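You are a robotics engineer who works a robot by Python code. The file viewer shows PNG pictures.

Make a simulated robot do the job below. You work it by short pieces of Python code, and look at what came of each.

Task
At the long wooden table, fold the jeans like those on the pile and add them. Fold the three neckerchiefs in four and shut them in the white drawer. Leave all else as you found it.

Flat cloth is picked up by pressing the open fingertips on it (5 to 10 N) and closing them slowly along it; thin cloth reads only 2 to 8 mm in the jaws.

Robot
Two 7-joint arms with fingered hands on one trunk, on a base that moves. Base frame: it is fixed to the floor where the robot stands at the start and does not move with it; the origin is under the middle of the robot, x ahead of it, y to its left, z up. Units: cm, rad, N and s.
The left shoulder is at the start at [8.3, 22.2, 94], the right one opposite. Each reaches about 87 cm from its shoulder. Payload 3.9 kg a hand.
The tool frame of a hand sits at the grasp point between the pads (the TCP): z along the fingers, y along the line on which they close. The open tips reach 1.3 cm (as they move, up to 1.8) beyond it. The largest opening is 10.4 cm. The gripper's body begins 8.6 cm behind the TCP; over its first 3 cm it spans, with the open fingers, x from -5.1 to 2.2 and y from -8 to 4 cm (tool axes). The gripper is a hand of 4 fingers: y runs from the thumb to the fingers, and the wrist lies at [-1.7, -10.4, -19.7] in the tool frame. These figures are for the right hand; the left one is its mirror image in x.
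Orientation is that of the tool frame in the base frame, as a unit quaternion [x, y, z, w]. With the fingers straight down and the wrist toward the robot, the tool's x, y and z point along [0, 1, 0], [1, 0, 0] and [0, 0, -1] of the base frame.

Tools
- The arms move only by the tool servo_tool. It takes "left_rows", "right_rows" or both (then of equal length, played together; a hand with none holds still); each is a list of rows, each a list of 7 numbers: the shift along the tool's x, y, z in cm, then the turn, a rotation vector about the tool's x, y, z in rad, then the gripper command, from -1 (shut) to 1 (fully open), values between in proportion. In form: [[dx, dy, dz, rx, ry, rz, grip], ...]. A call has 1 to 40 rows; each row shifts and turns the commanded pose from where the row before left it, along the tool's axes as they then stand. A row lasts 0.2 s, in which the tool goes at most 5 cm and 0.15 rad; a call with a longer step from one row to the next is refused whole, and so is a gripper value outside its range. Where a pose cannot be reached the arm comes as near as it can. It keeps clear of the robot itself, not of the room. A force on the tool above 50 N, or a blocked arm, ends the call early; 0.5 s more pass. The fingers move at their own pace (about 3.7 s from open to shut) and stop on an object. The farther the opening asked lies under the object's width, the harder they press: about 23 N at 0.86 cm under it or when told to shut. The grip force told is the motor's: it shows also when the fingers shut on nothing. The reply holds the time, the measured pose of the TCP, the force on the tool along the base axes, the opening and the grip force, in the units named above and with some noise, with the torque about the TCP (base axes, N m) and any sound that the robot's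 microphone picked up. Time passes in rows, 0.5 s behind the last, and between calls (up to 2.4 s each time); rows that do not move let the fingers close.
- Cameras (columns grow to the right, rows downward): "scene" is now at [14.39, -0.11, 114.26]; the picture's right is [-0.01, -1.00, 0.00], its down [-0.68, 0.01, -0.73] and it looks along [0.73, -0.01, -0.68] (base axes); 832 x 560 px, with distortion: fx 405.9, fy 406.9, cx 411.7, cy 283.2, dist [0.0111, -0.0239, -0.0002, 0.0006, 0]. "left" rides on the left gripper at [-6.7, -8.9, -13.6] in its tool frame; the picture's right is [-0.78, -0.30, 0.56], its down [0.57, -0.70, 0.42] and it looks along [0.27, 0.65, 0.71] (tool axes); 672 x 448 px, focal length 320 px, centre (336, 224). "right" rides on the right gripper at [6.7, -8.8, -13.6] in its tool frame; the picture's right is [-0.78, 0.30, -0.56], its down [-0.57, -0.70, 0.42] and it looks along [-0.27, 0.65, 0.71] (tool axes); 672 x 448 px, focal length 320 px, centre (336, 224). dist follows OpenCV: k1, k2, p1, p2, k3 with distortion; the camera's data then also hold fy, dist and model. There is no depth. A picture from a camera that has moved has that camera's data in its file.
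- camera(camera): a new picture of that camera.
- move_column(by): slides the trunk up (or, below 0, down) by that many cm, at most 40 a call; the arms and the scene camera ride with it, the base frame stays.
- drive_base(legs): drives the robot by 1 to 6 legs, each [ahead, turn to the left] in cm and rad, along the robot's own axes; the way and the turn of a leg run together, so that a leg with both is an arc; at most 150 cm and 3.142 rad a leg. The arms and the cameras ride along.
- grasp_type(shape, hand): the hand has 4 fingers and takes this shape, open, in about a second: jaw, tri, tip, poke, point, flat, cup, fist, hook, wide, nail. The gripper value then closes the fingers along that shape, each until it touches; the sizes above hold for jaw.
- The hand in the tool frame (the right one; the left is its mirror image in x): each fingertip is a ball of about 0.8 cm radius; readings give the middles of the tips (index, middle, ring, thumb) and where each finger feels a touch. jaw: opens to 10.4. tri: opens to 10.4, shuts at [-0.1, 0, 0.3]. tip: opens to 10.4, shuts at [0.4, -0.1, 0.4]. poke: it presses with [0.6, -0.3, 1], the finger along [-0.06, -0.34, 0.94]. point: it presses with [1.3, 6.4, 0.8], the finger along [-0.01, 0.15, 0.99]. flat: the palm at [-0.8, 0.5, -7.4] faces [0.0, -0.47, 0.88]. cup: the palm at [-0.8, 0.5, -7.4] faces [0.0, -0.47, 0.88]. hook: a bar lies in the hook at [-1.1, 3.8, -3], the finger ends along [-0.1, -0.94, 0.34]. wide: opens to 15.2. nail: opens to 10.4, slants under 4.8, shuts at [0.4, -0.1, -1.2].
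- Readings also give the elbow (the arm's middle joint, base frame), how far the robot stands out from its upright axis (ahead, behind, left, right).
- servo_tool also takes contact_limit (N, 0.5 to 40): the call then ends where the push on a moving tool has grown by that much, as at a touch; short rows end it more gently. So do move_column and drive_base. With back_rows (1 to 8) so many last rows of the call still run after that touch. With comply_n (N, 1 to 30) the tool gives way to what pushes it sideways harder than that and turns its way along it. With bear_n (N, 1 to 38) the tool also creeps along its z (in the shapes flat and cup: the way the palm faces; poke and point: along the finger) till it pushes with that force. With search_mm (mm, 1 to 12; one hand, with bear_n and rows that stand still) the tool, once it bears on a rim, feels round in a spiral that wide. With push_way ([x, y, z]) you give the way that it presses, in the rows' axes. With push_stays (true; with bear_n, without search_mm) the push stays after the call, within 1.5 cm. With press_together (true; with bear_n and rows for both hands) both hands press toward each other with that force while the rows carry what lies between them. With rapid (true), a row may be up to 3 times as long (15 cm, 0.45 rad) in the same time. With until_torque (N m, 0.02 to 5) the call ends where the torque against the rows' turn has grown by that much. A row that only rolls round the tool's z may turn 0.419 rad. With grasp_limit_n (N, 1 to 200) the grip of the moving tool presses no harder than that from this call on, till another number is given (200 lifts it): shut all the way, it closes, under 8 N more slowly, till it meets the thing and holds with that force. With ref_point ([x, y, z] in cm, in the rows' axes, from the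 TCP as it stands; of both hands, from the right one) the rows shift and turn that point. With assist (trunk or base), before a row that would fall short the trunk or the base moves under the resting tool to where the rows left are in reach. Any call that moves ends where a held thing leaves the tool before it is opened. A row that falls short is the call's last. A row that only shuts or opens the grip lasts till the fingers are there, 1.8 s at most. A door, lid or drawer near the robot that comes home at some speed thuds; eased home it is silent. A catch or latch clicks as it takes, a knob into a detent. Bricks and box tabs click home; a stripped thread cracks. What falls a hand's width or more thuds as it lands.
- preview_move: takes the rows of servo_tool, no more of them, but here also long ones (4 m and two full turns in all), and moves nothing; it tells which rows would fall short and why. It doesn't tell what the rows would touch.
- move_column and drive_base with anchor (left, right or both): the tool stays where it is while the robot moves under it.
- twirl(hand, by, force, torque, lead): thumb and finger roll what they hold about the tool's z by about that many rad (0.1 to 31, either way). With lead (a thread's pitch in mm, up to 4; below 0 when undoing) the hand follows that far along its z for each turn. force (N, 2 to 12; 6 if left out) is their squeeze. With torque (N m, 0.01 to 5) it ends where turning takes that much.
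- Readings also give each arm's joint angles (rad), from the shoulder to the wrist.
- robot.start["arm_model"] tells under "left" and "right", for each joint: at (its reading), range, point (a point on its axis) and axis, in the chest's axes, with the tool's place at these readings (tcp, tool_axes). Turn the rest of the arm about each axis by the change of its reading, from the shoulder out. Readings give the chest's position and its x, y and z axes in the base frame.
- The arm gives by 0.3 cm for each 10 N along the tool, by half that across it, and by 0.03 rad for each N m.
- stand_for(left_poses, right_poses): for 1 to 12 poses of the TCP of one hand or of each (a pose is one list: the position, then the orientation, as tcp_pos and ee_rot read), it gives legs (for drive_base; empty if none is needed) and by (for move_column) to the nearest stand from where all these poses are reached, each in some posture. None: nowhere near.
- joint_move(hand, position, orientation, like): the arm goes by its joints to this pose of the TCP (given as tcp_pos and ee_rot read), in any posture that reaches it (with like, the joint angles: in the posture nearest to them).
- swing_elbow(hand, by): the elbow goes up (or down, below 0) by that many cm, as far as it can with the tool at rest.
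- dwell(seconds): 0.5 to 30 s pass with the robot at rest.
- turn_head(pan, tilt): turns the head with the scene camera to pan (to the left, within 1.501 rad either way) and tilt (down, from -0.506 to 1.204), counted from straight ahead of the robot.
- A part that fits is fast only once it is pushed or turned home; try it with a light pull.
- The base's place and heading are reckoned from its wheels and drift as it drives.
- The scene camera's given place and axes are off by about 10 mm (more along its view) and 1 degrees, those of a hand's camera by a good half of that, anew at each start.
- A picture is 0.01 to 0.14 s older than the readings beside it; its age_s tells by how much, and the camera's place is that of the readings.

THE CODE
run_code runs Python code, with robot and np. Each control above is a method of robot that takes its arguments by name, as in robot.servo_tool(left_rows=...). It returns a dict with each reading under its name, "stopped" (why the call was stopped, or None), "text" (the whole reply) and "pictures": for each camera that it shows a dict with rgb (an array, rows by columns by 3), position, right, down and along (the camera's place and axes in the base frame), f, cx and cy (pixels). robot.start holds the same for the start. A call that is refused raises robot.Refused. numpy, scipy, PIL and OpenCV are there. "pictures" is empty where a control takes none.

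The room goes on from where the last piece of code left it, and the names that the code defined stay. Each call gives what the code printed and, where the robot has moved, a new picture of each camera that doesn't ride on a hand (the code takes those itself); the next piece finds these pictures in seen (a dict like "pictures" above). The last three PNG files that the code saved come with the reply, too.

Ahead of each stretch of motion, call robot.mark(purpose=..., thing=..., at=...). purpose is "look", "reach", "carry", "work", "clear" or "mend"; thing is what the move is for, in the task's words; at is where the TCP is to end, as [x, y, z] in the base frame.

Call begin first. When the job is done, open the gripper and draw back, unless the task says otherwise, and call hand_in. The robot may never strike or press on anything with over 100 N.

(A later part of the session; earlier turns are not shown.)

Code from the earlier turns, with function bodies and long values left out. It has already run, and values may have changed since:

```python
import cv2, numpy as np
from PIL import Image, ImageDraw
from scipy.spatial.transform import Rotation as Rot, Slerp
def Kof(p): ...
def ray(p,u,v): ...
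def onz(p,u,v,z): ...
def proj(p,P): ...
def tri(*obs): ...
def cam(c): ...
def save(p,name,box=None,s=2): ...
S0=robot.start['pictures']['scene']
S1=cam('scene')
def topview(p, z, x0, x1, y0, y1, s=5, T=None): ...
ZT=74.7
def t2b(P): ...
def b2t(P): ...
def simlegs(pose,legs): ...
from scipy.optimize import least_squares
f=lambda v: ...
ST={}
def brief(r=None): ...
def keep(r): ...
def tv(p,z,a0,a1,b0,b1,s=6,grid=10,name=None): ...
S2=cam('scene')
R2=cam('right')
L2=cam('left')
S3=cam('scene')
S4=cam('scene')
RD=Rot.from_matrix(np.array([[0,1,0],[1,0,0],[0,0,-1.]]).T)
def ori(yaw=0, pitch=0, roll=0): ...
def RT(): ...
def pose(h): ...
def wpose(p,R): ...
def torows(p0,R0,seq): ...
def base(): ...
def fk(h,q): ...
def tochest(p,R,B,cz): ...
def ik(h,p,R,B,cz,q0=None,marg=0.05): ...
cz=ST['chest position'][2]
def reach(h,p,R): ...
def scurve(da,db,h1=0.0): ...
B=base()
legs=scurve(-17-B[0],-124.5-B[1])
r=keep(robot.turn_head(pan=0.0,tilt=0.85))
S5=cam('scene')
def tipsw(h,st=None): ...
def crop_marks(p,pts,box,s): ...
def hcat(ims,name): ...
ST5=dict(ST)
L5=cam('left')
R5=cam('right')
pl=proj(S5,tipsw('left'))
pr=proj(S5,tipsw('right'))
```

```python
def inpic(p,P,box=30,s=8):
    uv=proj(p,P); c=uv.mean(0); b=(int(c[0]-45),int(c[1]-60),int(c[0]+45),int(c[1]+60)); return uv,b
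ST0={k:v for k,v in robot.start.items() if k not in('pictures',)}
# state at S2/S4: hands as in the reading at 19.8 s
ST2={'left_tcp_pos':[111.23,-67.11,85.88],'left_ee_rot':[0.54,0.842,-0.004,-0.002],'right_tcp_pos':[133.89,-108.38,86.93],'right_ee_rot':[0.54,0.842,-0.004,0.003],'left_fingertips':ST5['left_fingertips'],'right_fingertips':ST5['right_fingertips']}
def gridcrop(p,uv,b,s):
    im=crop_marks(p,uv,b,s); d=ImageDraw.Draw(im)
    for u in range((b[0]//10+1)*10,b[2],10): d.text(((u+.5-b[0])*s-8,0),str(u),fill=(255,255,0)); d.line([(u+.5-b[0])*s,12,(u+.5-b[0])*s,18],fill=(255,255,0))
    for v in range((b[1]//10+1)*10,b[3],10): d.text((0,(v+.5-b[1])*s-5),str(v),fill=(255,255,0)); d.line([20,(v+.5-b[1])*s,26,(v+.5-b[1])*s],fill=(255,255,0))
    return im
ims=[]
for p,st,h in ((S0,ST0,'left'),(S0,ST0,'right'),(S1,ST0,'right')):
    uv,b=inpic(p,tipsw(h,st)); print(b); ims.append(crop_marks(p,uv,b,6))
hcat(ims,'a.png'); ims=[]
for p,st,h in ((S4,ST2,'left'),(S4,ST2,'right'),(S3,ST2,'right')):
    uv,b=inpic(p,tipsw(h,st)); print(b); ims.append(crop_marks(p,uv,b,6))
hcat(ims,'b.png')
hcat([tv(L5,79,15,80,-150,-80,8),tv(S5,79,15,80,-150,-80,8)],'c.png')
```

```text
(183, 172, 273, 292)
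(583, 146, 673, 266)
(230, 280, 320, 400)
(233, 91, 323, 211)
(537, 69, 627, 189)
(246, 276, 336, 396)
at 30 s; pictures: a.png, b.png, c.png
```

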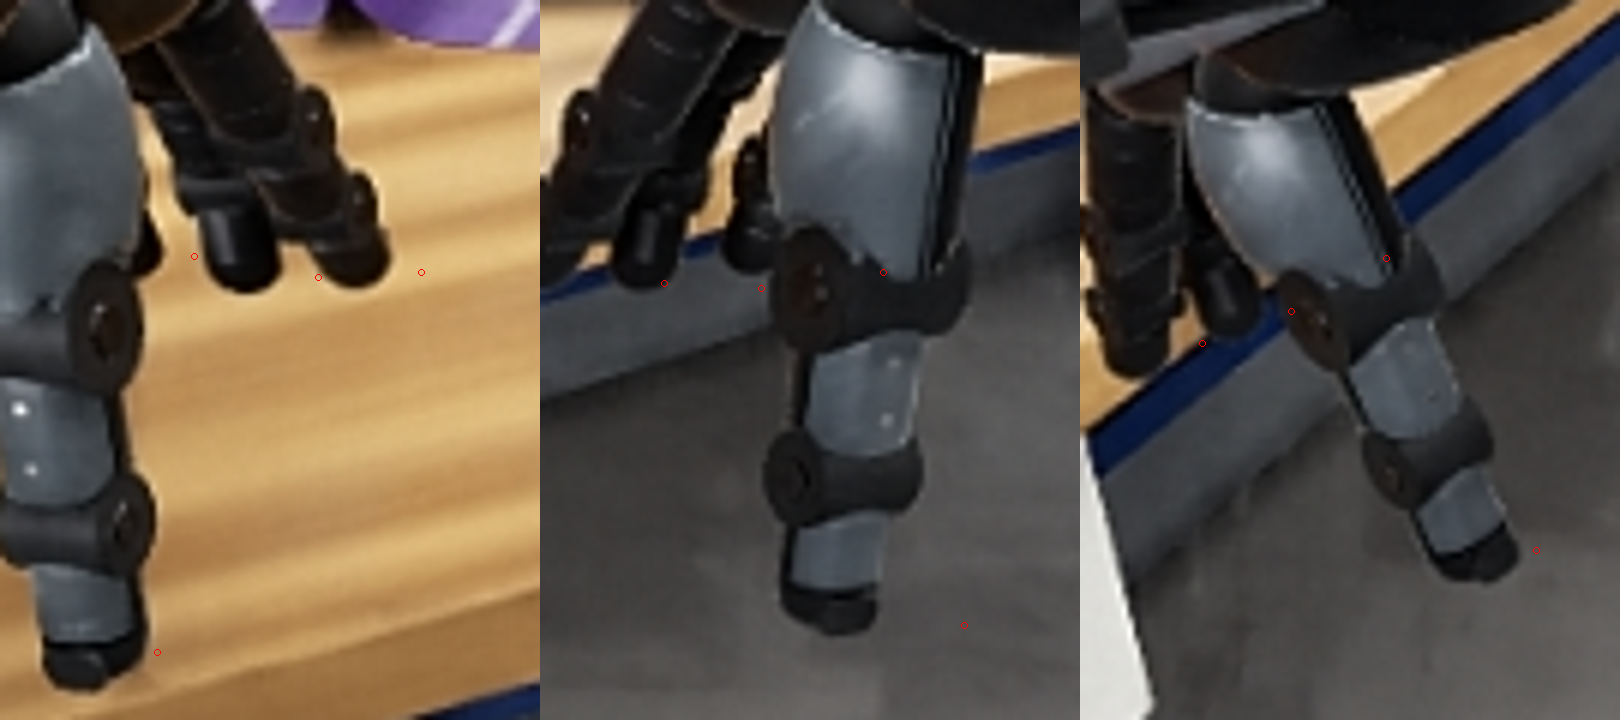

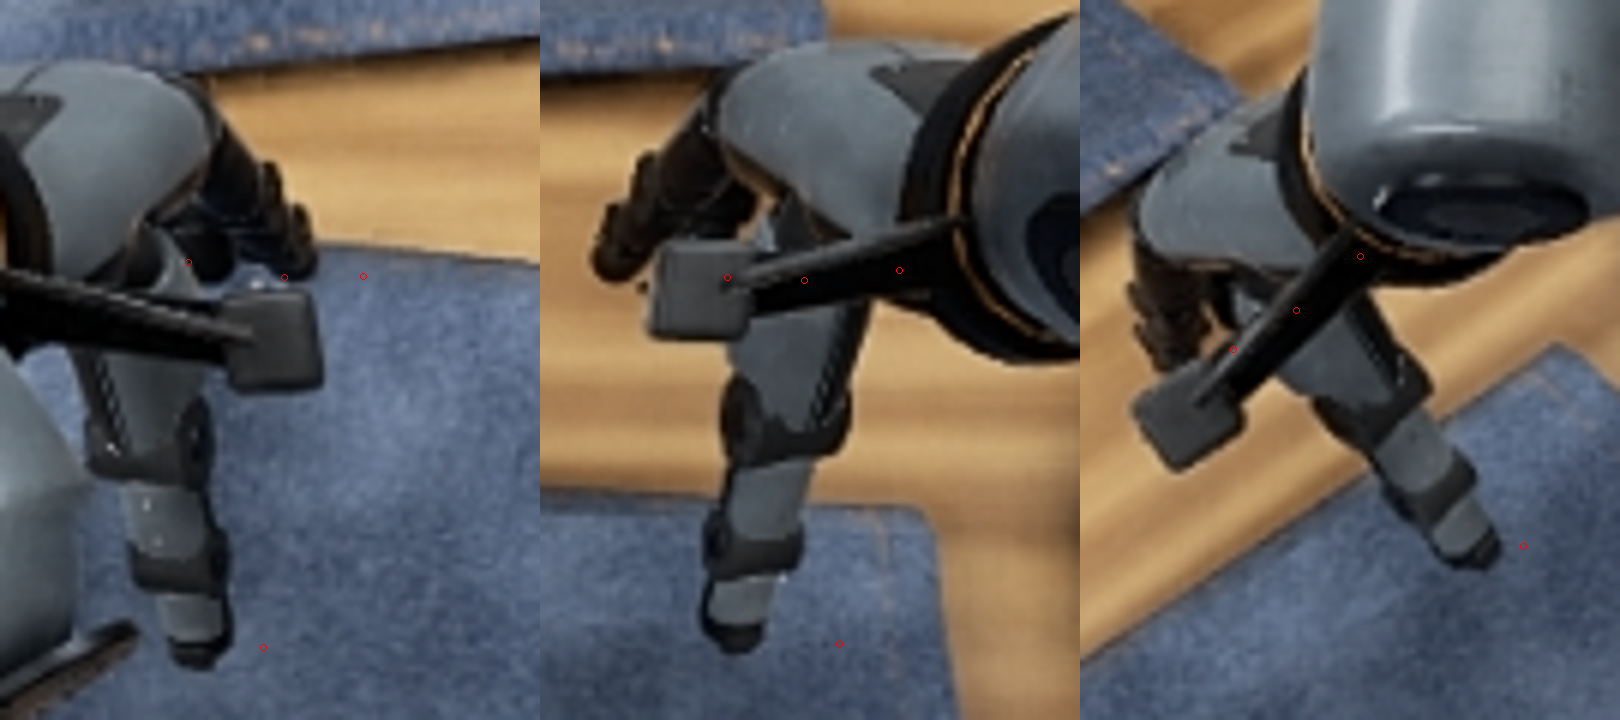

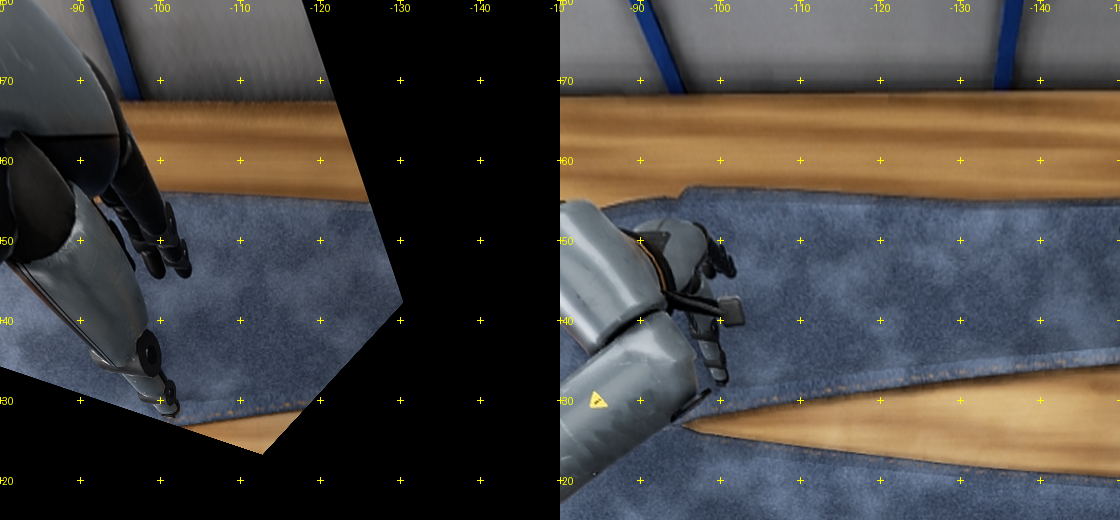

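```python
CAL={'scene':np.zeros(6),'left':np.zeros(6),'right':np.zeros(6)}
def corr(p,c,x=None):
    x=CAL[c] if x is None else x
    p=p.get('raw',p)
    M=np.stack([p['right'],p['down'],p['along']],1); U,_,V=np.linalg.svd(M); M=U@V
    M2=M@Rot.from_rotvec(np.radians(x[:3])).as_matrix()
    q=dict(p); q.update(right=M2[:,0],down=M2[:,1],along=M2[:,2],position=np.array(p['position'])+M@x[3:],raw=p); return q
TIP=[(S0,'scene',ST0,'left',0,241.2,213.2),(S0,'scene',ST0,'left',1,222.7,214),(S0,'scene',ST0,'left',3,198.8,278.2),
(S0,'scene',ST0,'right',1,600.5,188),(S0,'scene',ST0,'right',2,618.3,185.5),(S0,'scene',ST0,'right',3,630.8,243.8),
(S1,'scene',ST0,'right',0,239,337),(S1,'scene',ST0,'right',1,254.2,330.8),(S1,'scene',ST0,'right',3,294.8,369.5),
(S4,'scene',ST2,'left',0,280.8,132.5),(S4,'scene',ST2,'left',1,267.2,133),(S4,'scene',ST2,'left',3,265.8,195.8),
(S4,'scene',ST2,'right',0,549.5,111),(S4,'scene',ST2,'right',3,568.7,171),(S3,'scene',ST2,'right',3,310.5,365.2),
(S5,'scene',ST5,'left',0,292.6,302),(S5,'scene',ST5,'left',1,279.5,302.3),(S5,'scene',ST5,'left',3,271.8,362.6),
(S5,'scene',ST5,'right',0,541,281.4),(S5,'scene',ST5,'right',1,553.9,281.4),(S5,'scene',ST5,'right',3,565.8,337.6),
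(L5,'left',ST5,'left',0,324.5,205.5),(L5,'left',ST5,'left',1,297.2,225.2),(L5,'left',ST5,'left',3,386.8,414.5),
(R5,'right',ST5,'right',0,351.2,193.8),(R5,'right',ST5,'right',1,376.2,212.8),(R5,'right',ST5,'right',3,300.2,376.2)]
def match(p1,c1,p2,c2,z,box,s=4,half=16,srch=22,step=12,thr=0.8,blur=1.5):
    a0,a1,b0,b1=box; P1=corr(p1,c1);P2=corr(p2,c2)
    I=[topview(P,z,a0,a1,b0,b1,s,T=t2b) for P in(P1,P2)]
    G=[]
    for im in I:
        g=cv2.cvtColor(im,cv2.COLOR_RGB2GRAY).astype(np.float32); g=np.log(g+10); G.append(cv2.GaussianBlur(g,(0,0),blur)-cv2.GaussianBlur(g,(0,0),10))
    out=[];H,W=G[0].shape
    for y in range(half+srch,H-half-srch,step):
        for x in range(half+srch,W-half-srch,step):
            if (I[0][y-half-6:y+half+6,x-half-6:x+half+6].max(2)<25).mean()>0.002: continue
            t=G[0][y-half:y+half,x-half:x+half]; gx=np.gradient(t,axis=1).ravel();gy=np.gradient(t,axis=0).ravel(); ev=np.linalg.eigvalsh(np.cov([gx,gy]))
            if ev[0]<0.15*ev[1]: continue
            m=cv2.matchTemplate(G[1][y-half-srch:y+half+srch,x-half-srch:x+half+srch],t,cv2.TM_CCOEFF_NORMED); _,mx,_,(i,j)=cv2.minMaxLoc(m)
            if mx<thr or i in(0,m.shape[1]-1) or j in(0,m.shape[0]-1): continue
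            di=0.5*(m[j,i-1]-m[j,i+1])/(m[j,i-1]-2*m[j,i]+m[j,i+1]); dj=0.5*(m[j-1,i]-m[j+1,i])/(m[j-1,i]-2*m[j,i]+m[j+1,i])
            A=t2b([a1-y/s,b1-x/s,z]);Bq=t2b([a1-(y+j+dj-srch)/s,b1-(x+i+di-srch)/s,z])
            out.append((p1,c1,proj(P1,A)[0],p2,c2,proj(P2,Bq)[0]))
    return out
def solve(M,EX=[]):
    groups={}
    for m in M: groups.setdefault((id(m[0]),id(m[3]),m[6]),[]).append(m)
    def rays(P,uv):
        x=cv2.undistortPoints(np.array(uv,float)[:,None,:],Kof(P),np.array(P.get('dist',np.zeros(5)),float))[:,0]
        return x[:,:1]*P['right']+x[:,1:]*P['down']+P['along']
    def f(v):
        X={'scene':v[:6],'left':v[6:12],'right':v[12:18]}; res=[]
        for p,c,st,h,i,u,w in TIP: res+=list((proj(corr(p,c,X[c]),tipsw(h,st)[i])[0]-[u,w])/(2.5 if c=='scene' else 2.5))
        for k,g in groups.items():
            m=g[0];P1=corr(m[0],m[1],X[m[1]]);P2=corr(m[3],m[4],X[m[4]]); z=v[18]+(v[19] if m[6] else 0)
            r=rays(P1,[q[2] for q in g]); Pt=P1['position']+r*((z-P1['position'][2])/r[:,2])[:,None]
            res+=list(((proj(P2,Pt)-np.array([q[5] for q in g]))/(1.0*max(1,np.sqrt(len(g)/8)))).ravel())
        res+=list(v[:18]/np.r_[1,1,1,1,1,1.5,.6,.6,.6,.6,.6,.9,.6,.6,.6,.6,.6,.9]); res.append((v[19]-1.3)/0.5)
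        for e in EX: res+=e(v,X)
        return np.array(res)
    s=least_squares(f,np.r_[CAL['scene'],CAL['left'],CAL['right'],ZT,1.3],loss='soft_l1')
    print('cost',s.cost,len(s.fun),'\n',s.x[:6],s.x[6:12],s.x[12:18],s.x[18:]); print('tip res',s.fun[:2*len(TIP)].reshape(-1,2).T*2.5)
    return s.x
x=solve([]); CAL.update(scene=x[:6],left=x[6:12],right=x[12:18])
for z in (76,77,78,79):
    m=match(R5,'right',S5,'scene',z,(25,70,-185,-115)); m2=match(L5,'left',S5,'scene',z,(20,70,-140,-90))
    d=lambda m:np.median([b2t(onz(corr(q[0],q[1]),*q[2],z))-b2t(onz(corr(q[3],q[4]),*q[5],z)) for q in m],0) if m else None
    print(z,len(m),d(m),len(m2),d(m2))
```

```text
cost 10.629454616994899 73 
 [-0.67  1.07  0.72  0.66  0.01 -1.03] [ 0.06  0.31  0.53 -0.31  0.07  0.57] [-0.09 -0.14 -0.15  0.02  0.71 -0.84] [74.7  1.3]
tip res [[-0.43  1.05 -1.08  0.07  1.77  0.87  1.17  0.77  0.83 -0.48 -0.06 -1.26  1.89  0.91 -0.43 -1.84 -1.08 -2.35  0.24 -0.97 -0.33  0.68  3.45 -2.71  0.66 -2.3
   0.7 ]
 [ 1.68  1.79 -0.12  0.53  0.33 -0.63 -3.65 -2.87 -3.3   1.6   1.37  0.22 -0.01  0.24 -3.2   1.65  1.63  0.7  -0.12  0.16 -0.71 -0.45 -0.17  0.44 -0.45 -0.17
   0.8 ]]
76 32 [0.62 1.65 0.  ] 31 [ 0.61 -0.66  0.  ]
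77 28 [0.48 1.18 0.  ] 25 [ 0.43 -0.5   0.  ]
78 26 [0.4  0.79 0.  ] 24 [ 0.22 -0.22  0.  ]
79 24 [0.41 0.4  0.  ] 21 [0.02 0.13 0.  ]
at 30 s; pictures: none, as the robot has not moved
```

```python
def iswood(p,uv):
    u,v=int(uv[0]),int(uv[1]); c=p['rgb'][max(v-6,0):v+6,max(u-6,0):u+6].reshape(-1,3).astype(float); w=(c[:,0]>c[:,2]+20).mean(); return w
def tag(ms):
    o=[]
    for m in ms:
        w=iswood(m[0],m[2])
        if w>0.95: o.append(m+(0,))
        else: o.append(m+(1,))
    return o
M=tag(match(R5,'right',S5,'scene',79,(25,70,-185,-115),step=8)+match(L5,'left',S5,'scene',79,(20,70,-140,-90),step=8))
M+=tag(match(R2,'right',S4,'scene',79,(-10,60,-195,-120),step=8)+match(L2,'left',S4,'scene',79,(-10,60,-150,-90),step=8))
M+=tag(match(S2,'scene',S4,'scene',79,(-15,70,-200,-60),step=16,thr=0.9,srch=12)+match(S2,'scene',S3,'scene',79,(-15,80,-220,-110),step=16,thr=0.9,srch=12))
import collections; print(collections.Counter((m[1],m[4],id(m[0])%1000,m[6]) for m in M))
ZT=78; x=solve(M); CAL.update(scene=x[:6],left=x[6:12],right=x[12:18]); ZT=x[18]
C5=corr(S5,'scene'); 
tv(C5,ZT+1,-10,80,-200,-40,10,name='a.png')
hcat([tv(corr(L5,'left'),ZT+1,15,80,-150,-80,10),tv(corr(R5,'right'),ZT+1,15,80,-190,-110,10)],'b.png')
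tv(corr(S2,'scene'),ZT+1,-10,80,-200,-40,10,name='c.png')
```

```text
Counter({('scene', 'scene', 280, 1): 227, ('left', 'scene', 216, 1): 57, ('right', 'scene', 856, 1): 55, ('left', 'scene', 152, 1): 44, ('right', 'scene', 472, 1): 35, ('scene', 'scene', 280, 0): 14, ('right', 'scene', 856, 0): 2, ('right', 'scene', 472, 0): 2, ('left', 'scene', 152, 0): 1})
cost 146.92186271201248 947 
 [-0.33  0.48  1.07  1.2   0.28 -0.86] [ 0.68  0.11  0.18 -0.28  0.05  0.33] [-0.21 -0.35 -0.13 -0.12  0.57 -1.13] [80.16  0.05]
tip res [[-0.71  0.89 -1.92  0.87  2.75  1.9   1.72  1.35  0.76 -0.19  0.31 -0.9   2.26  1.73  0.79 -0.65  0.16 -1.28  2.13  1.04  1.94  1.66  4.61 -3.9   3.63  0.35
   5.71]
 [ 3.18  3.41  1.12 -0.82 -1.22 -2.27 -2.11 -1.37 -2.16  3.59  3.49  1.97 -0.7  -0.61 -1.66  3.28  3.33  2.32  0.02  0.24 -0.47  3.61  3.5   2.66  1.19  1.15
  -0.27]]
at 30 s; pictures: a.png, b.png, c.png
```

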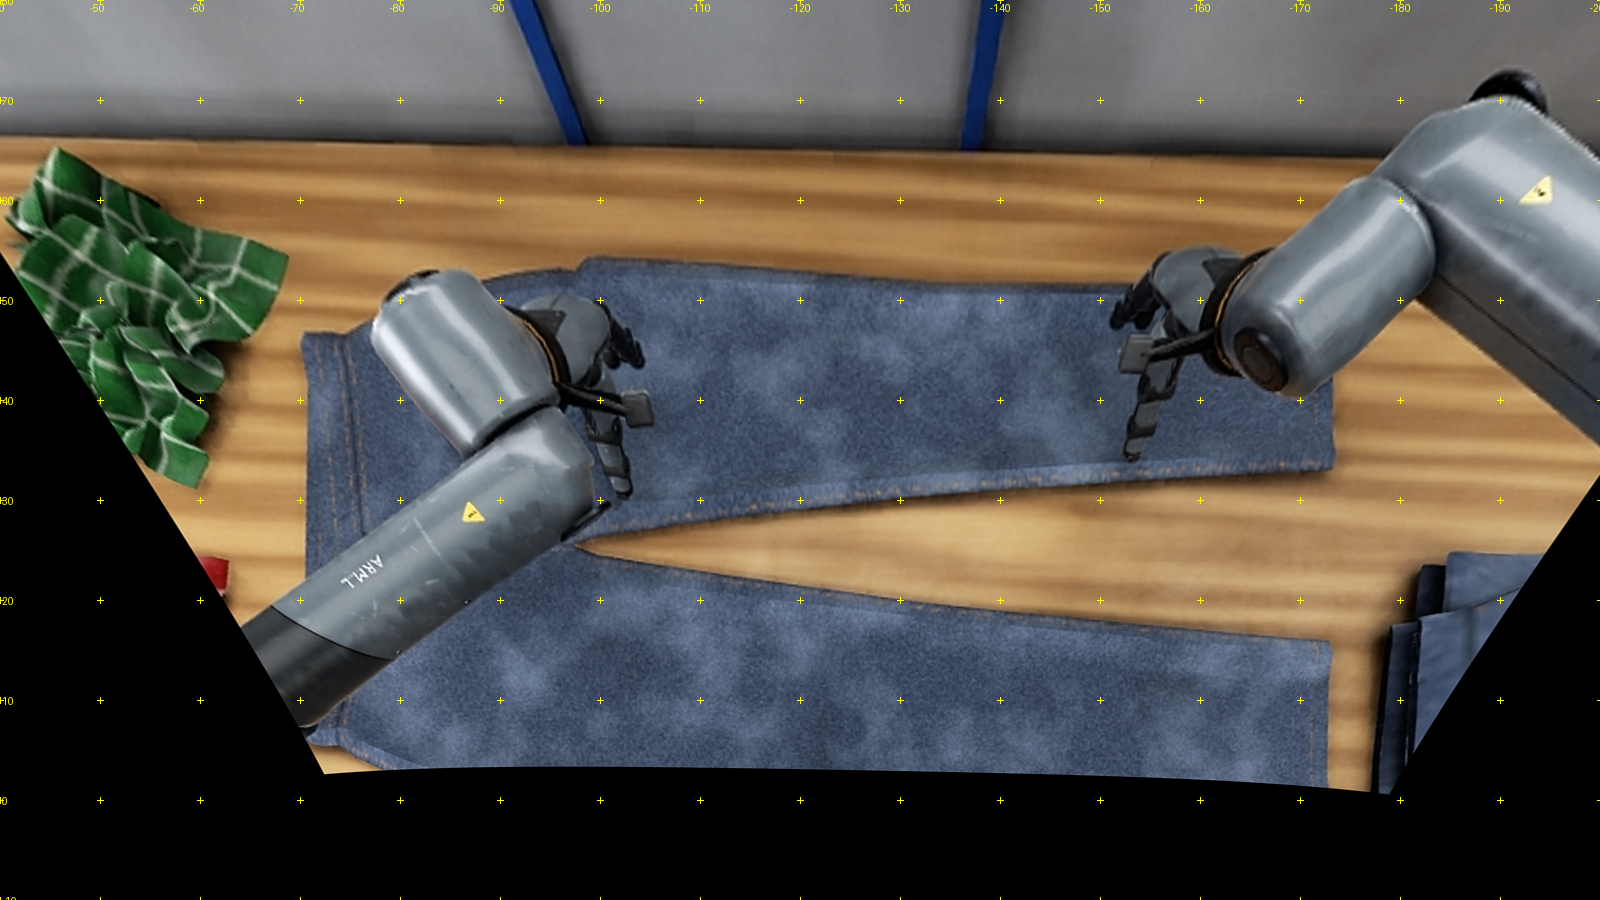

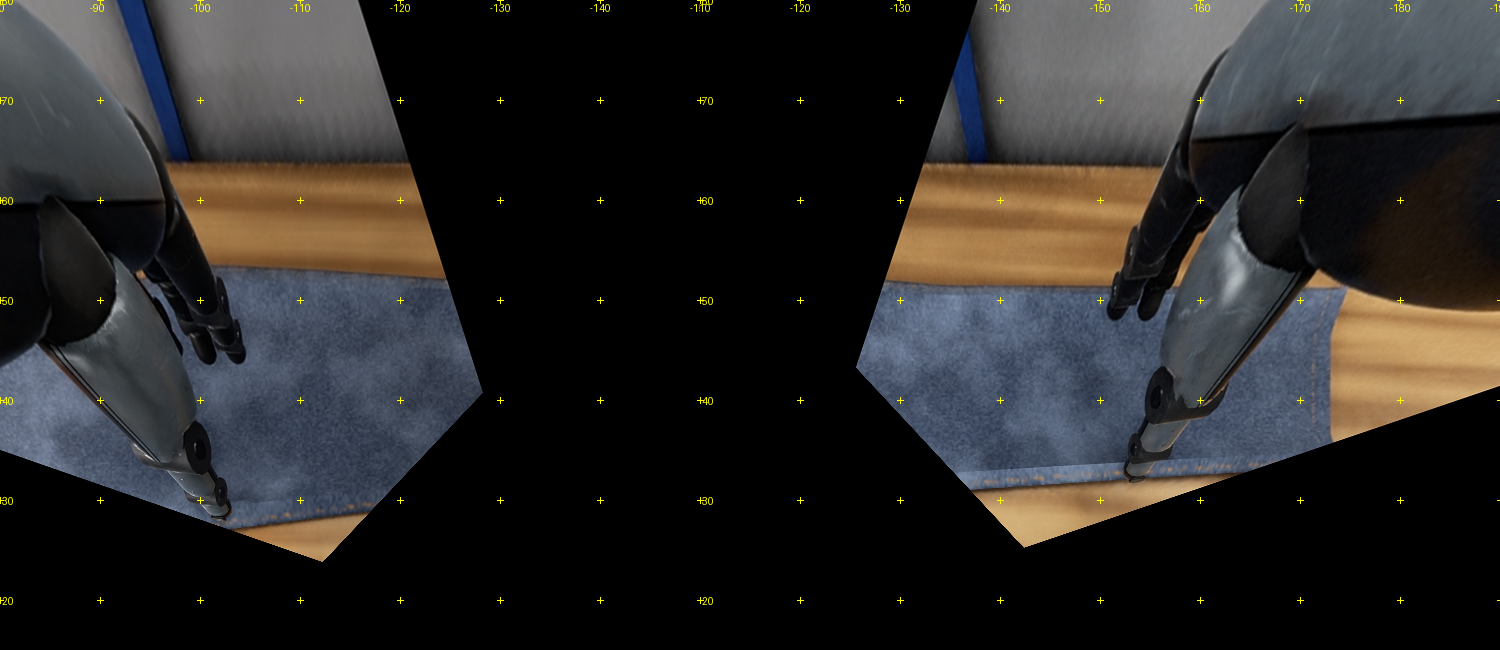

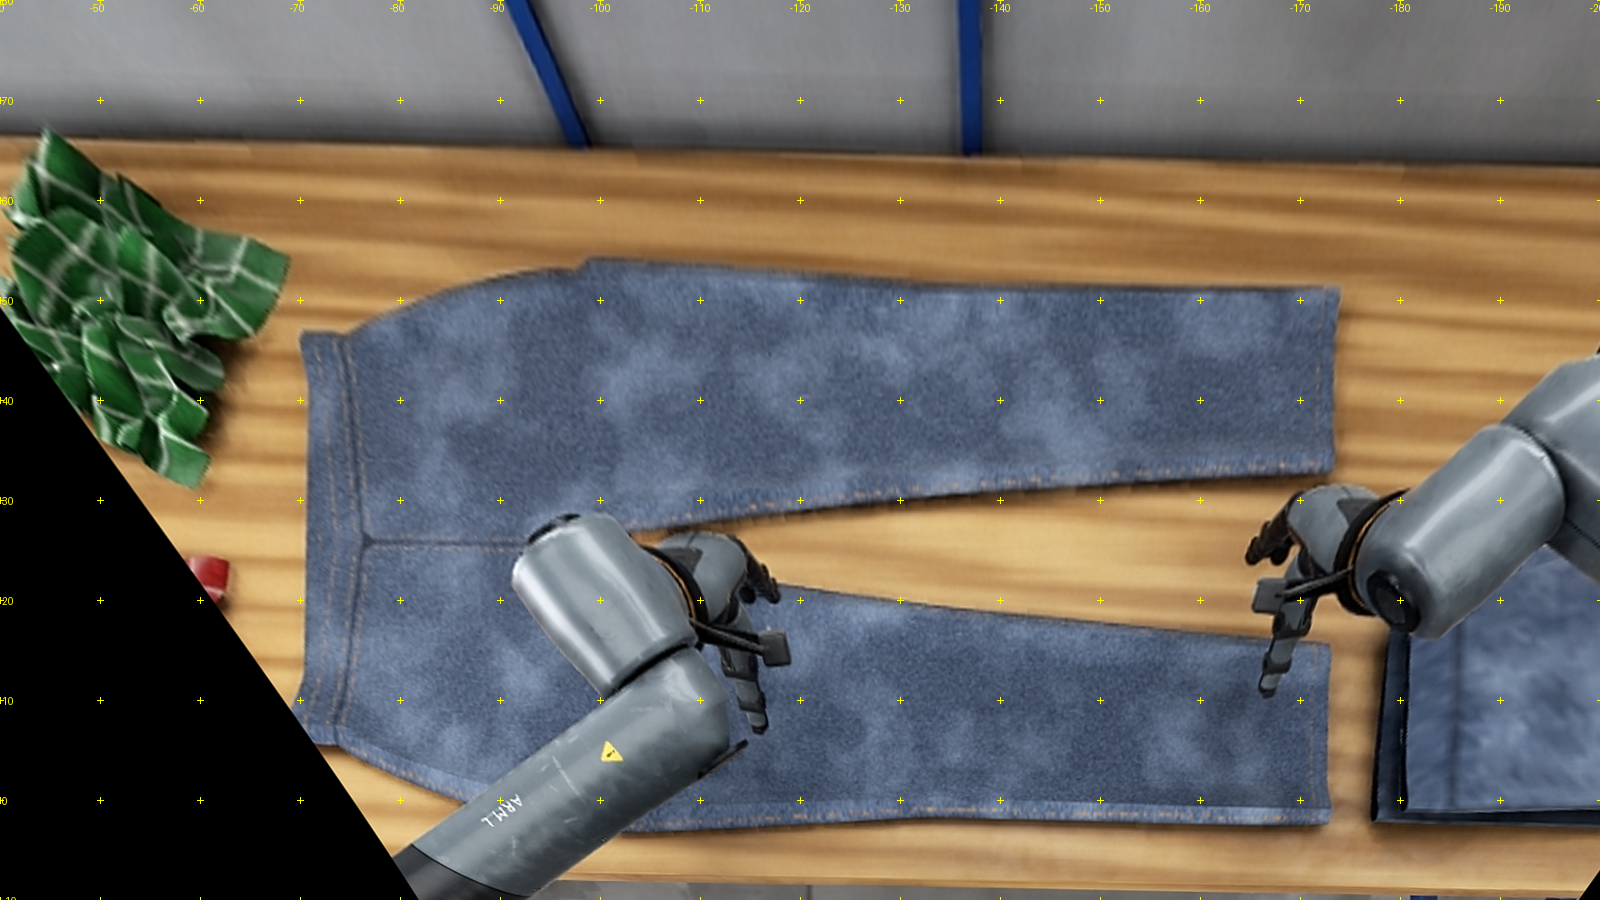

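```python
def cam(c):
    return corr(robot.camera(camera=c)['pictures'][c],c)
ZT=80.0
C2=corr(S2,'scene'); C4=corr(S4,'scene'); C3=corr(S3,'scene')
e1=onz(C2,130,514,ZT); e2=onz(C2,800,512,ZT); f1=onz(C2,100,218,ZT); f2=onz(C2,745,215,ZT)
print(b2t(np.array([e1,e2,f1,f2])))
Pold={k:t2b(np.array(v,float)) for k,v in dict(wf=(46.8,-70.2,81),wn=(5.7,-70,81),hfo=(51.2,-174,81),hfi=(33,-173.4,81),hni=(15.7,-173.1,81),hno=(-2.3,-173,81),cr=(25.5,-97.5,81),wc=(25.7,-70.6,81),gl=(48.7,-79,81),edge=(-8.0,-124,80)).items()}
TH=0.4168; c,s=np.cos(TH),np.sin(TH); TO=Pold['edge'][:2]+124*np.array([-s,c])
for k,v in Pold.items(): print(k,b2t(v))
print(base())
tv(C2,ZT+1,-10,80,-200,-40,10,name='a.png')
tv(C3,ZT+4,-10,60,-230,-165,12,name='b.png')
```

```text
[[  -7.1   -99.13   80.  ]
 [  -9.29 -194.05   80.  ]
 [  67.78  -54.67   80.  ]
 [  63.96 -230.74   80.  ]]
wf [ 53.98 -69.37  81.  ]
wn [ 12.88 -69.8   81.  ]
hfo [  59.95 -173.09   81.  ]
hfi [  41.75 -172.77   81.  ]
hni [  24.44 -172.73   81.  ]
hno [   6.44 -172.91   81.  ]
cr [ 33.09 -96.99  81.  ]
wc [ 32.88 -70.09  81.  ]
gl [ 56.01 -78.14  81.  ]
edge [   0. -124.   80.]
[  -9.05 -124.49    0.02]
at 30 s; pictures: a.png, b.png
```

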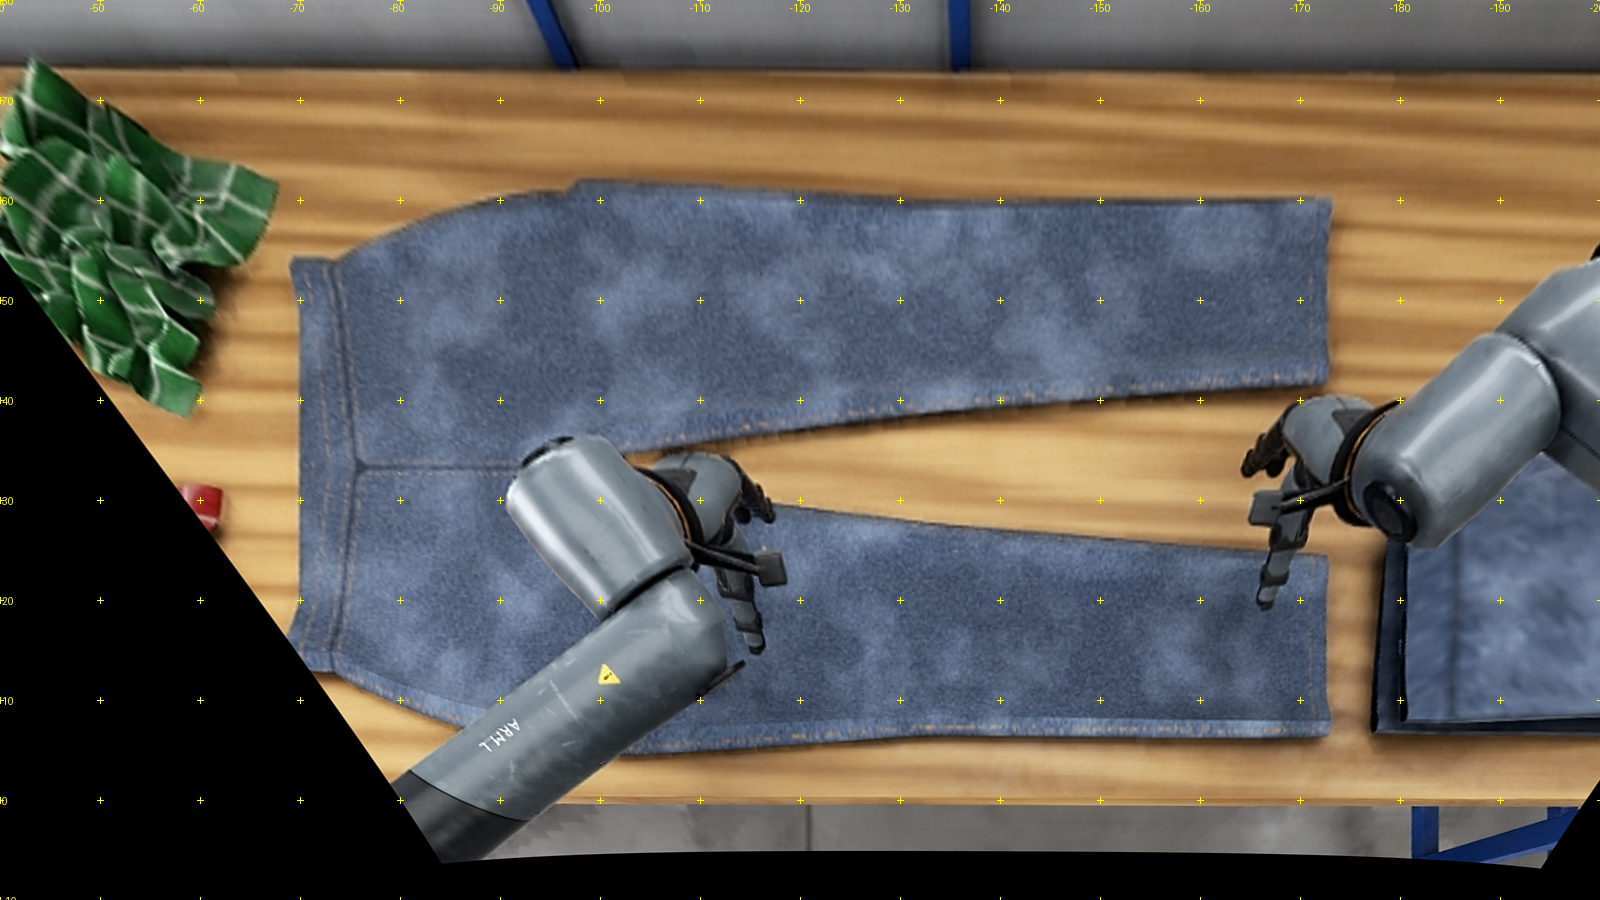

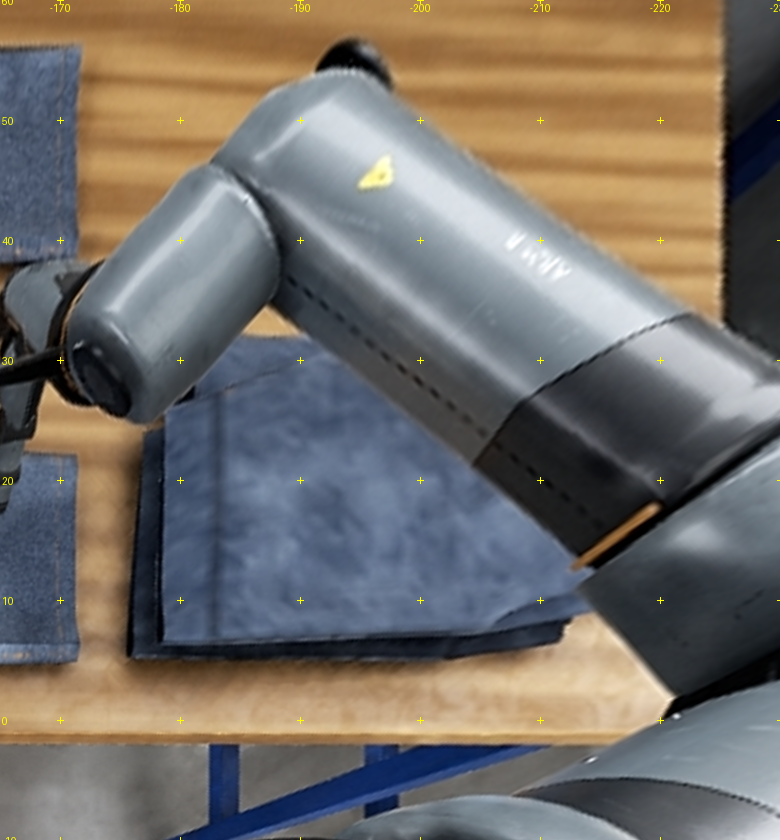

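```python
from scipy.interpolate import PchipInterpolator
GR={'left':1.0,'right':1.0}
def gw(w): return float(np.clip(2*w/10.4-1,-1,1))
def plan(W,v=3.5,w=0.11,start=None,minrows=1,ease=True):
    """W: {hand:[(pos,Rot or None,grip or None),...]} equal lengths -> {hand: seq}"""
    P={};Rs={};G={}
    for h,wp in W.items():
        p0,R0=(start[h][:2] if start else pose(h)); P[h]=[np.array(p0,float)];Rs[h]=[R0];G[h]=[start[h][2] if start else GR[h]]
        for q in wp:
            P[h].append(np.array(q[0],float) if q[0] is not None else P[h][-1]); Rs[h].append(q[1] if len(q)>1 and q[1] is not None else Rs[h][-1]); G[h].append(q[2] if len(q)>2 and q[2] is not None else G[h][-1])
    n=len(P[h]); vs=np.broadcast_to(v,(n-1,)); T=[0]
    for i in range(1,n):
        T.append(T[-1]+max([0.3]+[max(np.linalg.norm(P[h][i]-P[h][i-1])/vs[i-1],(Rs[h][i]*Rs[h][i-1].inv()).magnitude()/w,abs(G[h][i]-G[h][i-1])/0.11) for h in W]))
    T=np.array(T); N=max(minrows,int(np.ceil(T[-1]))+(1 if ease and T[-1]>2 else 0))
    while True:
        wt=np.ones(N)
        if ease and N>3: wt[0]=wt[-1]=0.5
        ts=np.minimum(np.cumsum(wt)/wt.sum()*T[-1],T[-1]); out={}; ok=True
        for h in W:
            pp=PchipInterpolator(T,np.array(P[h]))(ts) if n>2 else np.array([P[h][0]+(P[h][1]-P[h][0])*t/T[-1] for t in ts])
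            rr=Slerp(T,Rot.concatenate(Rs[h]))(ts); gg=np.interp(ts,T,G[h])
            out[h]=[(pp[i],rr[i],gg[i]) for i in range(N)]
            rows=np.array(torows(P[h][0],Rs[h][0],out[h]))
            if np.linalg.norm(rows[:,:3],axis=1).max()>4.9 or np.linalg.norm(rows[:,3:6],axis=1).max()>0.147: ok=False
        if ok: return out
        N+=1
def rowsof(seqs): return {h+'_rows':torows(*pose(h),s) for h,s in seqs.items()}
def preview(seqs):
    s2={h:(s if len(s)<=40 else [s[i] for i in np.linspace(0,len(s)-1,40).round().astype(int)]) for h,s in seqs.items()}
    r=robot.preview_move(**rowsof(s2)); return '\n'.join(l[:400] for l in r['text'].split('\n') if 'fingertips' not in l)
def run(seqs,show=True,**kw):
    n=len(next(iter(seqs.values()))); k=int(np.ceil(n/40)); m=int(np.ceil(n/k))
    for i in range(0,n,m):
        part={h:s[i:i+m] for h,s in seqs.items()}
        R_=rowsof(part)
        for key in R_:
            r0=np.array(R_[key][0]); 
            if np.linalg.norm(r0[:3])>4.95: r0[:3]*=4.95/np.linalg.norm(r0[:3])
            if np.linalg.norm(r0[3:6])>0.149: r0[3:6]*=0.149/np.linalg.norm(r0[3:6])
            R_[key][0]=[float(x) for x in r0]
        r=keep(robot.servo_tool(**R_,**kw))
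        for h in part: GR[h]=float(part[h][-1][2])
        if r['stopped']: break
    if show: brief()
    return r
def go(W,v=3.5,w=0.11,check=True,show=True,**kw):
    s=plan(W,v,w)
    if check:
        t=preview(s)
        if 'fall short' in t: print('NOT MOVED:',t); return None
    return run(s,show,**kw)
def mark(purpose,thing,p): robot.mark(purpose=purpose,thing=thing,at=[float(x) for x in t2b(np.array(p,float))])
def brief(r=None):
    r=r or ST
    print('t',r['time'],'stopped',r['stopped'],'base',base(),'cz',r['chest position'][2])
    for h in('left','right'):
        F=RT().inv().apply(r[h+'_contact_force'])
        print(' ',h,b2t(r[h+'_tcp_pos']),'F',F.round(1),'w',r[h+'_gripper_width'],'gf',r[h+'_finger_force'],'elb',b2t(r[h+'_elbow']).round(),'q',np.round(r[h+'_joint angles'],2))
    std=('time','trunk travel','robot x','stands out','chest','head pan')
    for l in r.get('text','').split('\n'):
        k=l.split(':')[0]
        if not l.startswith(std) and k.replace('left_','').replace('right_','') not in('tcp_pos','ee_rot','contact_force','torque','gripper_width','finger_force','shape','fingertips','joint angles','elbow'): print('  >',l[:300])
gl=np.array([55.2,-78.5]); gr=np.array([59.0,-167.0])
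W={'left':[([48,-90,89],ori(5),gw(9)),([*gl,85],ori(10),gw(8))],'right':[([50,-160,89],ori(0),gw(9)),([*gr,85],ori(0),gw(8))]}
s=plan(W); print(len(s['left']),preview(s))
W2={'left':W['left']+[([*gl,81],),([48,-78.5,95],ori(5,10)),([33,-78.5,101],ori(0,20)),([18,-78.5,95],ori(0,35)),([11,-78.5,85],ori(0,45))],
    'right':W['right']+[([*gr,81],),([48,-167,98],ori(0,10)),([28,-167,100],ori(0,20)),([14,-167,93],ori(0,35)),([7,-167,85],ori(0,45))]}
s2=plan(W2); print(len(s2['left']),preview(s2))
```

```text
10 right hand would fall short: row 9, 10 (row 9: joint 7 at its end (1 is at the shoulder); short by 2.8 cm and 0.0 rad; another posture of the arm reaches the last pose; with assist the robot looks for a place from which the rows are in reach)
31 left hand would fall short: row 25, 26, 27 (row 25: joint 1, 4 at its end (1 is at the shoulder); short by 2.6 cm and 0.035 rad; another posture of the arm reaches the last pose; with assist the robot looks for a place from which the rows are in reach)
right hand would fall short: row 8, 9, 10, 20, 21, 22, 23, 24, 25, 26, 27, 28, 29, 30, 31 (row 8: joint 7 at its end (1 is at the shoulder); short by 2.8 cm and 0.0 rad; another posture of the arm reaches the last pose; with assist the robot looks for a place from which the rows are in reach)
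at 30 s; pictures: scene
```

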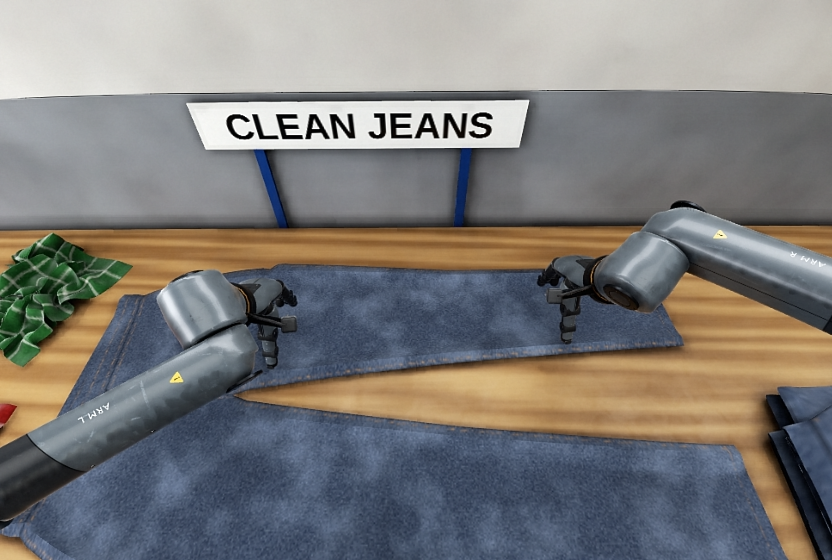

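```python
B=base(); cz=ST['chest position'][2]
def chest2t(x,B=None,cz=None):
    B=base() if B is None else B; cz=cz or ST['chest position'][2]
    return Rot.from_euler('z',B[2]).apply(x)+np.array([B[0],B[1],cz])
qs,e,er=ik('right',[44,-155,98],ori(0),B,cz); print(qs,e)
qg,e,er=ik('right',[52,-166,96],ori(0),B,cz,q0=[0.4,1.0,-0.6,1.6,0.4,-1.0,1.0]); print(qg,e)
for t in np.linspace(0,1,11):
    x,M_,pts=fk('right',qs+(qg-qs)*t); print(round(t,1),chest2t(x),chest2t(pts[5]),M_[:,2].round(2))
```

```text
[ 0.62  1.71 -0.73  1.97 -1.86  0.83 -2.47] 0.0007953299133811578
[ 0.29  1.27 -0.31  1.8   1.01 -1.02  0.49] 0.0008961771868779894
0.0 [  44. -155.   98.] [  33.56 -156.68  117.65] [ 0. -0. -1.]
0.1 [  45.57 -146.38  102.37] [  34.09 -155.84  119.  ] [ 0.06  0.53 -0.85]
0.2 [  48.16 -141.42  109.56] [  34.82 -155.64  120.42] [ 0.19  0.87 -0.45]
0.3 [  51.68 -141.14  117.27] [  35.73 -156.1   121.68] [0.39 0.92 0.04]
0.4 [  55.6  -145.2   123.07] [  36.76 -157.16  122.6 ] [0.62 0.66 0.43]
0.5 [  59.06 -152.08  125.18] [  37.86 -158.71  123.02] [0.81 0.19 0.56]
0.6 [  61.24 -159.62  123.05] [  38.95 -160.59  122.81] [ 0.88 -0.28  0.37]
0.7 [  61.56 -165.7   117.36] [  39.93 -162.63  121.92] [ 0.81 -0.59 -0.04]
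0.8 [  59.89 -168.92  109.75] [  40.73 -164.61  120.36] [ 0.59 -0.62 -0.51]
0.9 [  56.51 -168.86  102.1 ] [  41.29 -166.35  118.23] [ 0.3  -0.39 -0.87]
1.0 [  52. -166.   96.] [  41.57 -167.69  115.66] [ 0. -0. -1.]
at 30 s; pictures: none, as the robot has not moved
```

```python
mark('reach','jeans',[*gr,86])
r=go({'left':[([48,-90,89],ori(5),gw(9)),([gl[0]-1,gl[1],88],ori(10),gw(8))],'right':[([44,-153,91],ori(0),gw(9)),([43,-156,94],ori(0),gw(8))]})
print(ST['left_fingertips'],ST['right_fingertips'])
P=wpose([46,-165,94],ori(0))
qg,e,er=ik('right',[46,-165,94],ori(0),base(),ST['chest position'][2],q0=[0.3,1.1,-0.5,1.9,0.7,-1.1,0.8]); print(qg,e)
try:
    r=keep(robot.joint_move(hand='right',position=P[:3],orientation=P[3:],like=[float(x) for x in qg])); brief()
except robot.Refused as ex: print(ex)
```

```text
t 32.7 stopped None base [  -9.05 -124.49    0.02] cz 121.34
  left [ 54.19 -78.53  87.94] F [-0.   0.4  0.4] w 8.47 gf 0.0 elb [  9. -78. 110.] q [ 0.42  1.12 -0.52  1.52  0.85 -0.9   0.57]
  right [  43.06 -155.96   94.  ] F [ 0.1  0.3 -0.3] w 7.72 gf 0.1 elb [   5. -175.  125.] q [ 0.55  1.69 -0.76  1.96 -1.94  0.75 -2.44]
  > left joints allow a turn about the tool's z of: [1.222, -1.92]
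  > right joints allow a turn about the tool's z of: [5.76, -0.175]
[[-1.07, 4.61, 0.55], [1.07, 4.79, 0.44], [3.36, 4.86, 0.0], [0.04, -4.92, 0.31]] [[1.11, 4.55, 0.45], [-1.08, 4.66, 0.41], [-3.46, 4.82, 0.04], [0.01, -4.39, 0.34]]
[-0.03  1.29 -0.12  2.01  0.92 -0.99  0.57] 0.0010072712949136503
t 37.9 stopped None base [  -9.05 -124.49    0.02] cz 121.37
  left [ 54.19 -78.53  87.95] F [0.  0.1 0.1] w 7.9 gf 0.2 elb [  9. -78. 110.] q [ 0.41  1.12 -0.52  1.52  0.85 -0.9   0.57]
  right [  46.01 -164.98   93.99] F [ 0.4  0.2 -0.4] w 8.15 gf 0.1 elb [   1. -174.  113.] q [-0.02  1.28 -0.12  2.01  0.92 -1.    0.56]
at 38 s; pictures: scene
```

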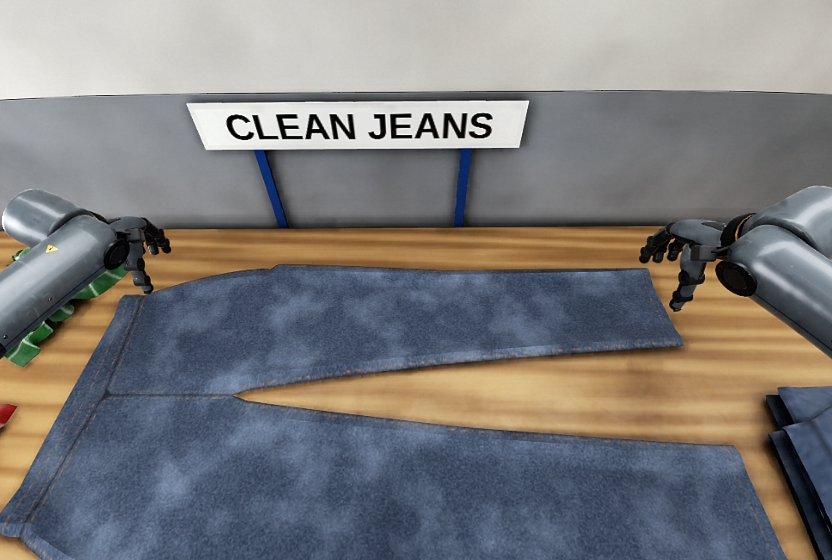

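```python
r=go({'left':[([gl[0],gl[1],86.5],),([*gl,84.5],)],'right':[([57,-166.7,89],),([*gr,84.5],)]})
def handpics(name='a.png',s=1.2):
    L=cam('left');R=cam('right')
    hcat([Image.fromarray(p['rgb']).resize((int(672*s),int(448*s)),Image.LANCZOS) for p in(L,R)],name); return L,R
L6,R6=handpics()
hcat([tv(L6,ZT+1,40,75,-105,-65,18,grid=5),tv(R6,ZT+1,40,75,-180,-140,18,grid=5)],'b.png')
print(b2t(tipsw('left')),b2t(tipsw('right')))
```

```text
t 39.6 stopped None base [  -9.05 -124.49    0.02] cz 121.37
  left [ 55.2  -78.48  84.57] F [-0.2  0.4  0.5] w 7.9 gf 0.1 elb [ 10. -79. 109.] q [ 0.44  1.04 -0.56  1.41  0.81 -0.84  0.55]
  right [  59.04 -167.03   84.48] F [0.1 0.3 0.3] w 8.15 gf 0.1 elb [  14. -168.  107.] q [ 0.51  0.93 -0.5   1.3   0.88 -0.86  0.28]
  > left joints allow a turn about the tool's z of: [1.047, -1.92]
  > right joints allow a turn about the tool's z of: [1.745, -0.873]
[[ 60.13 -78.8   84.14]
 [ 59.74 -76.63  84.11]
 [ 59.43 -74.36  84.55]
 [ 50.34 -79.27  84.27]] [[  63.74 -165.92   84.09]
 [  63.83 -168.14   84.03]
 [  63.87 -170.49   84.43]
 [  54.15 -167.13   84.14]]
at 40 s; pictures: scene, a.png, b.png
```

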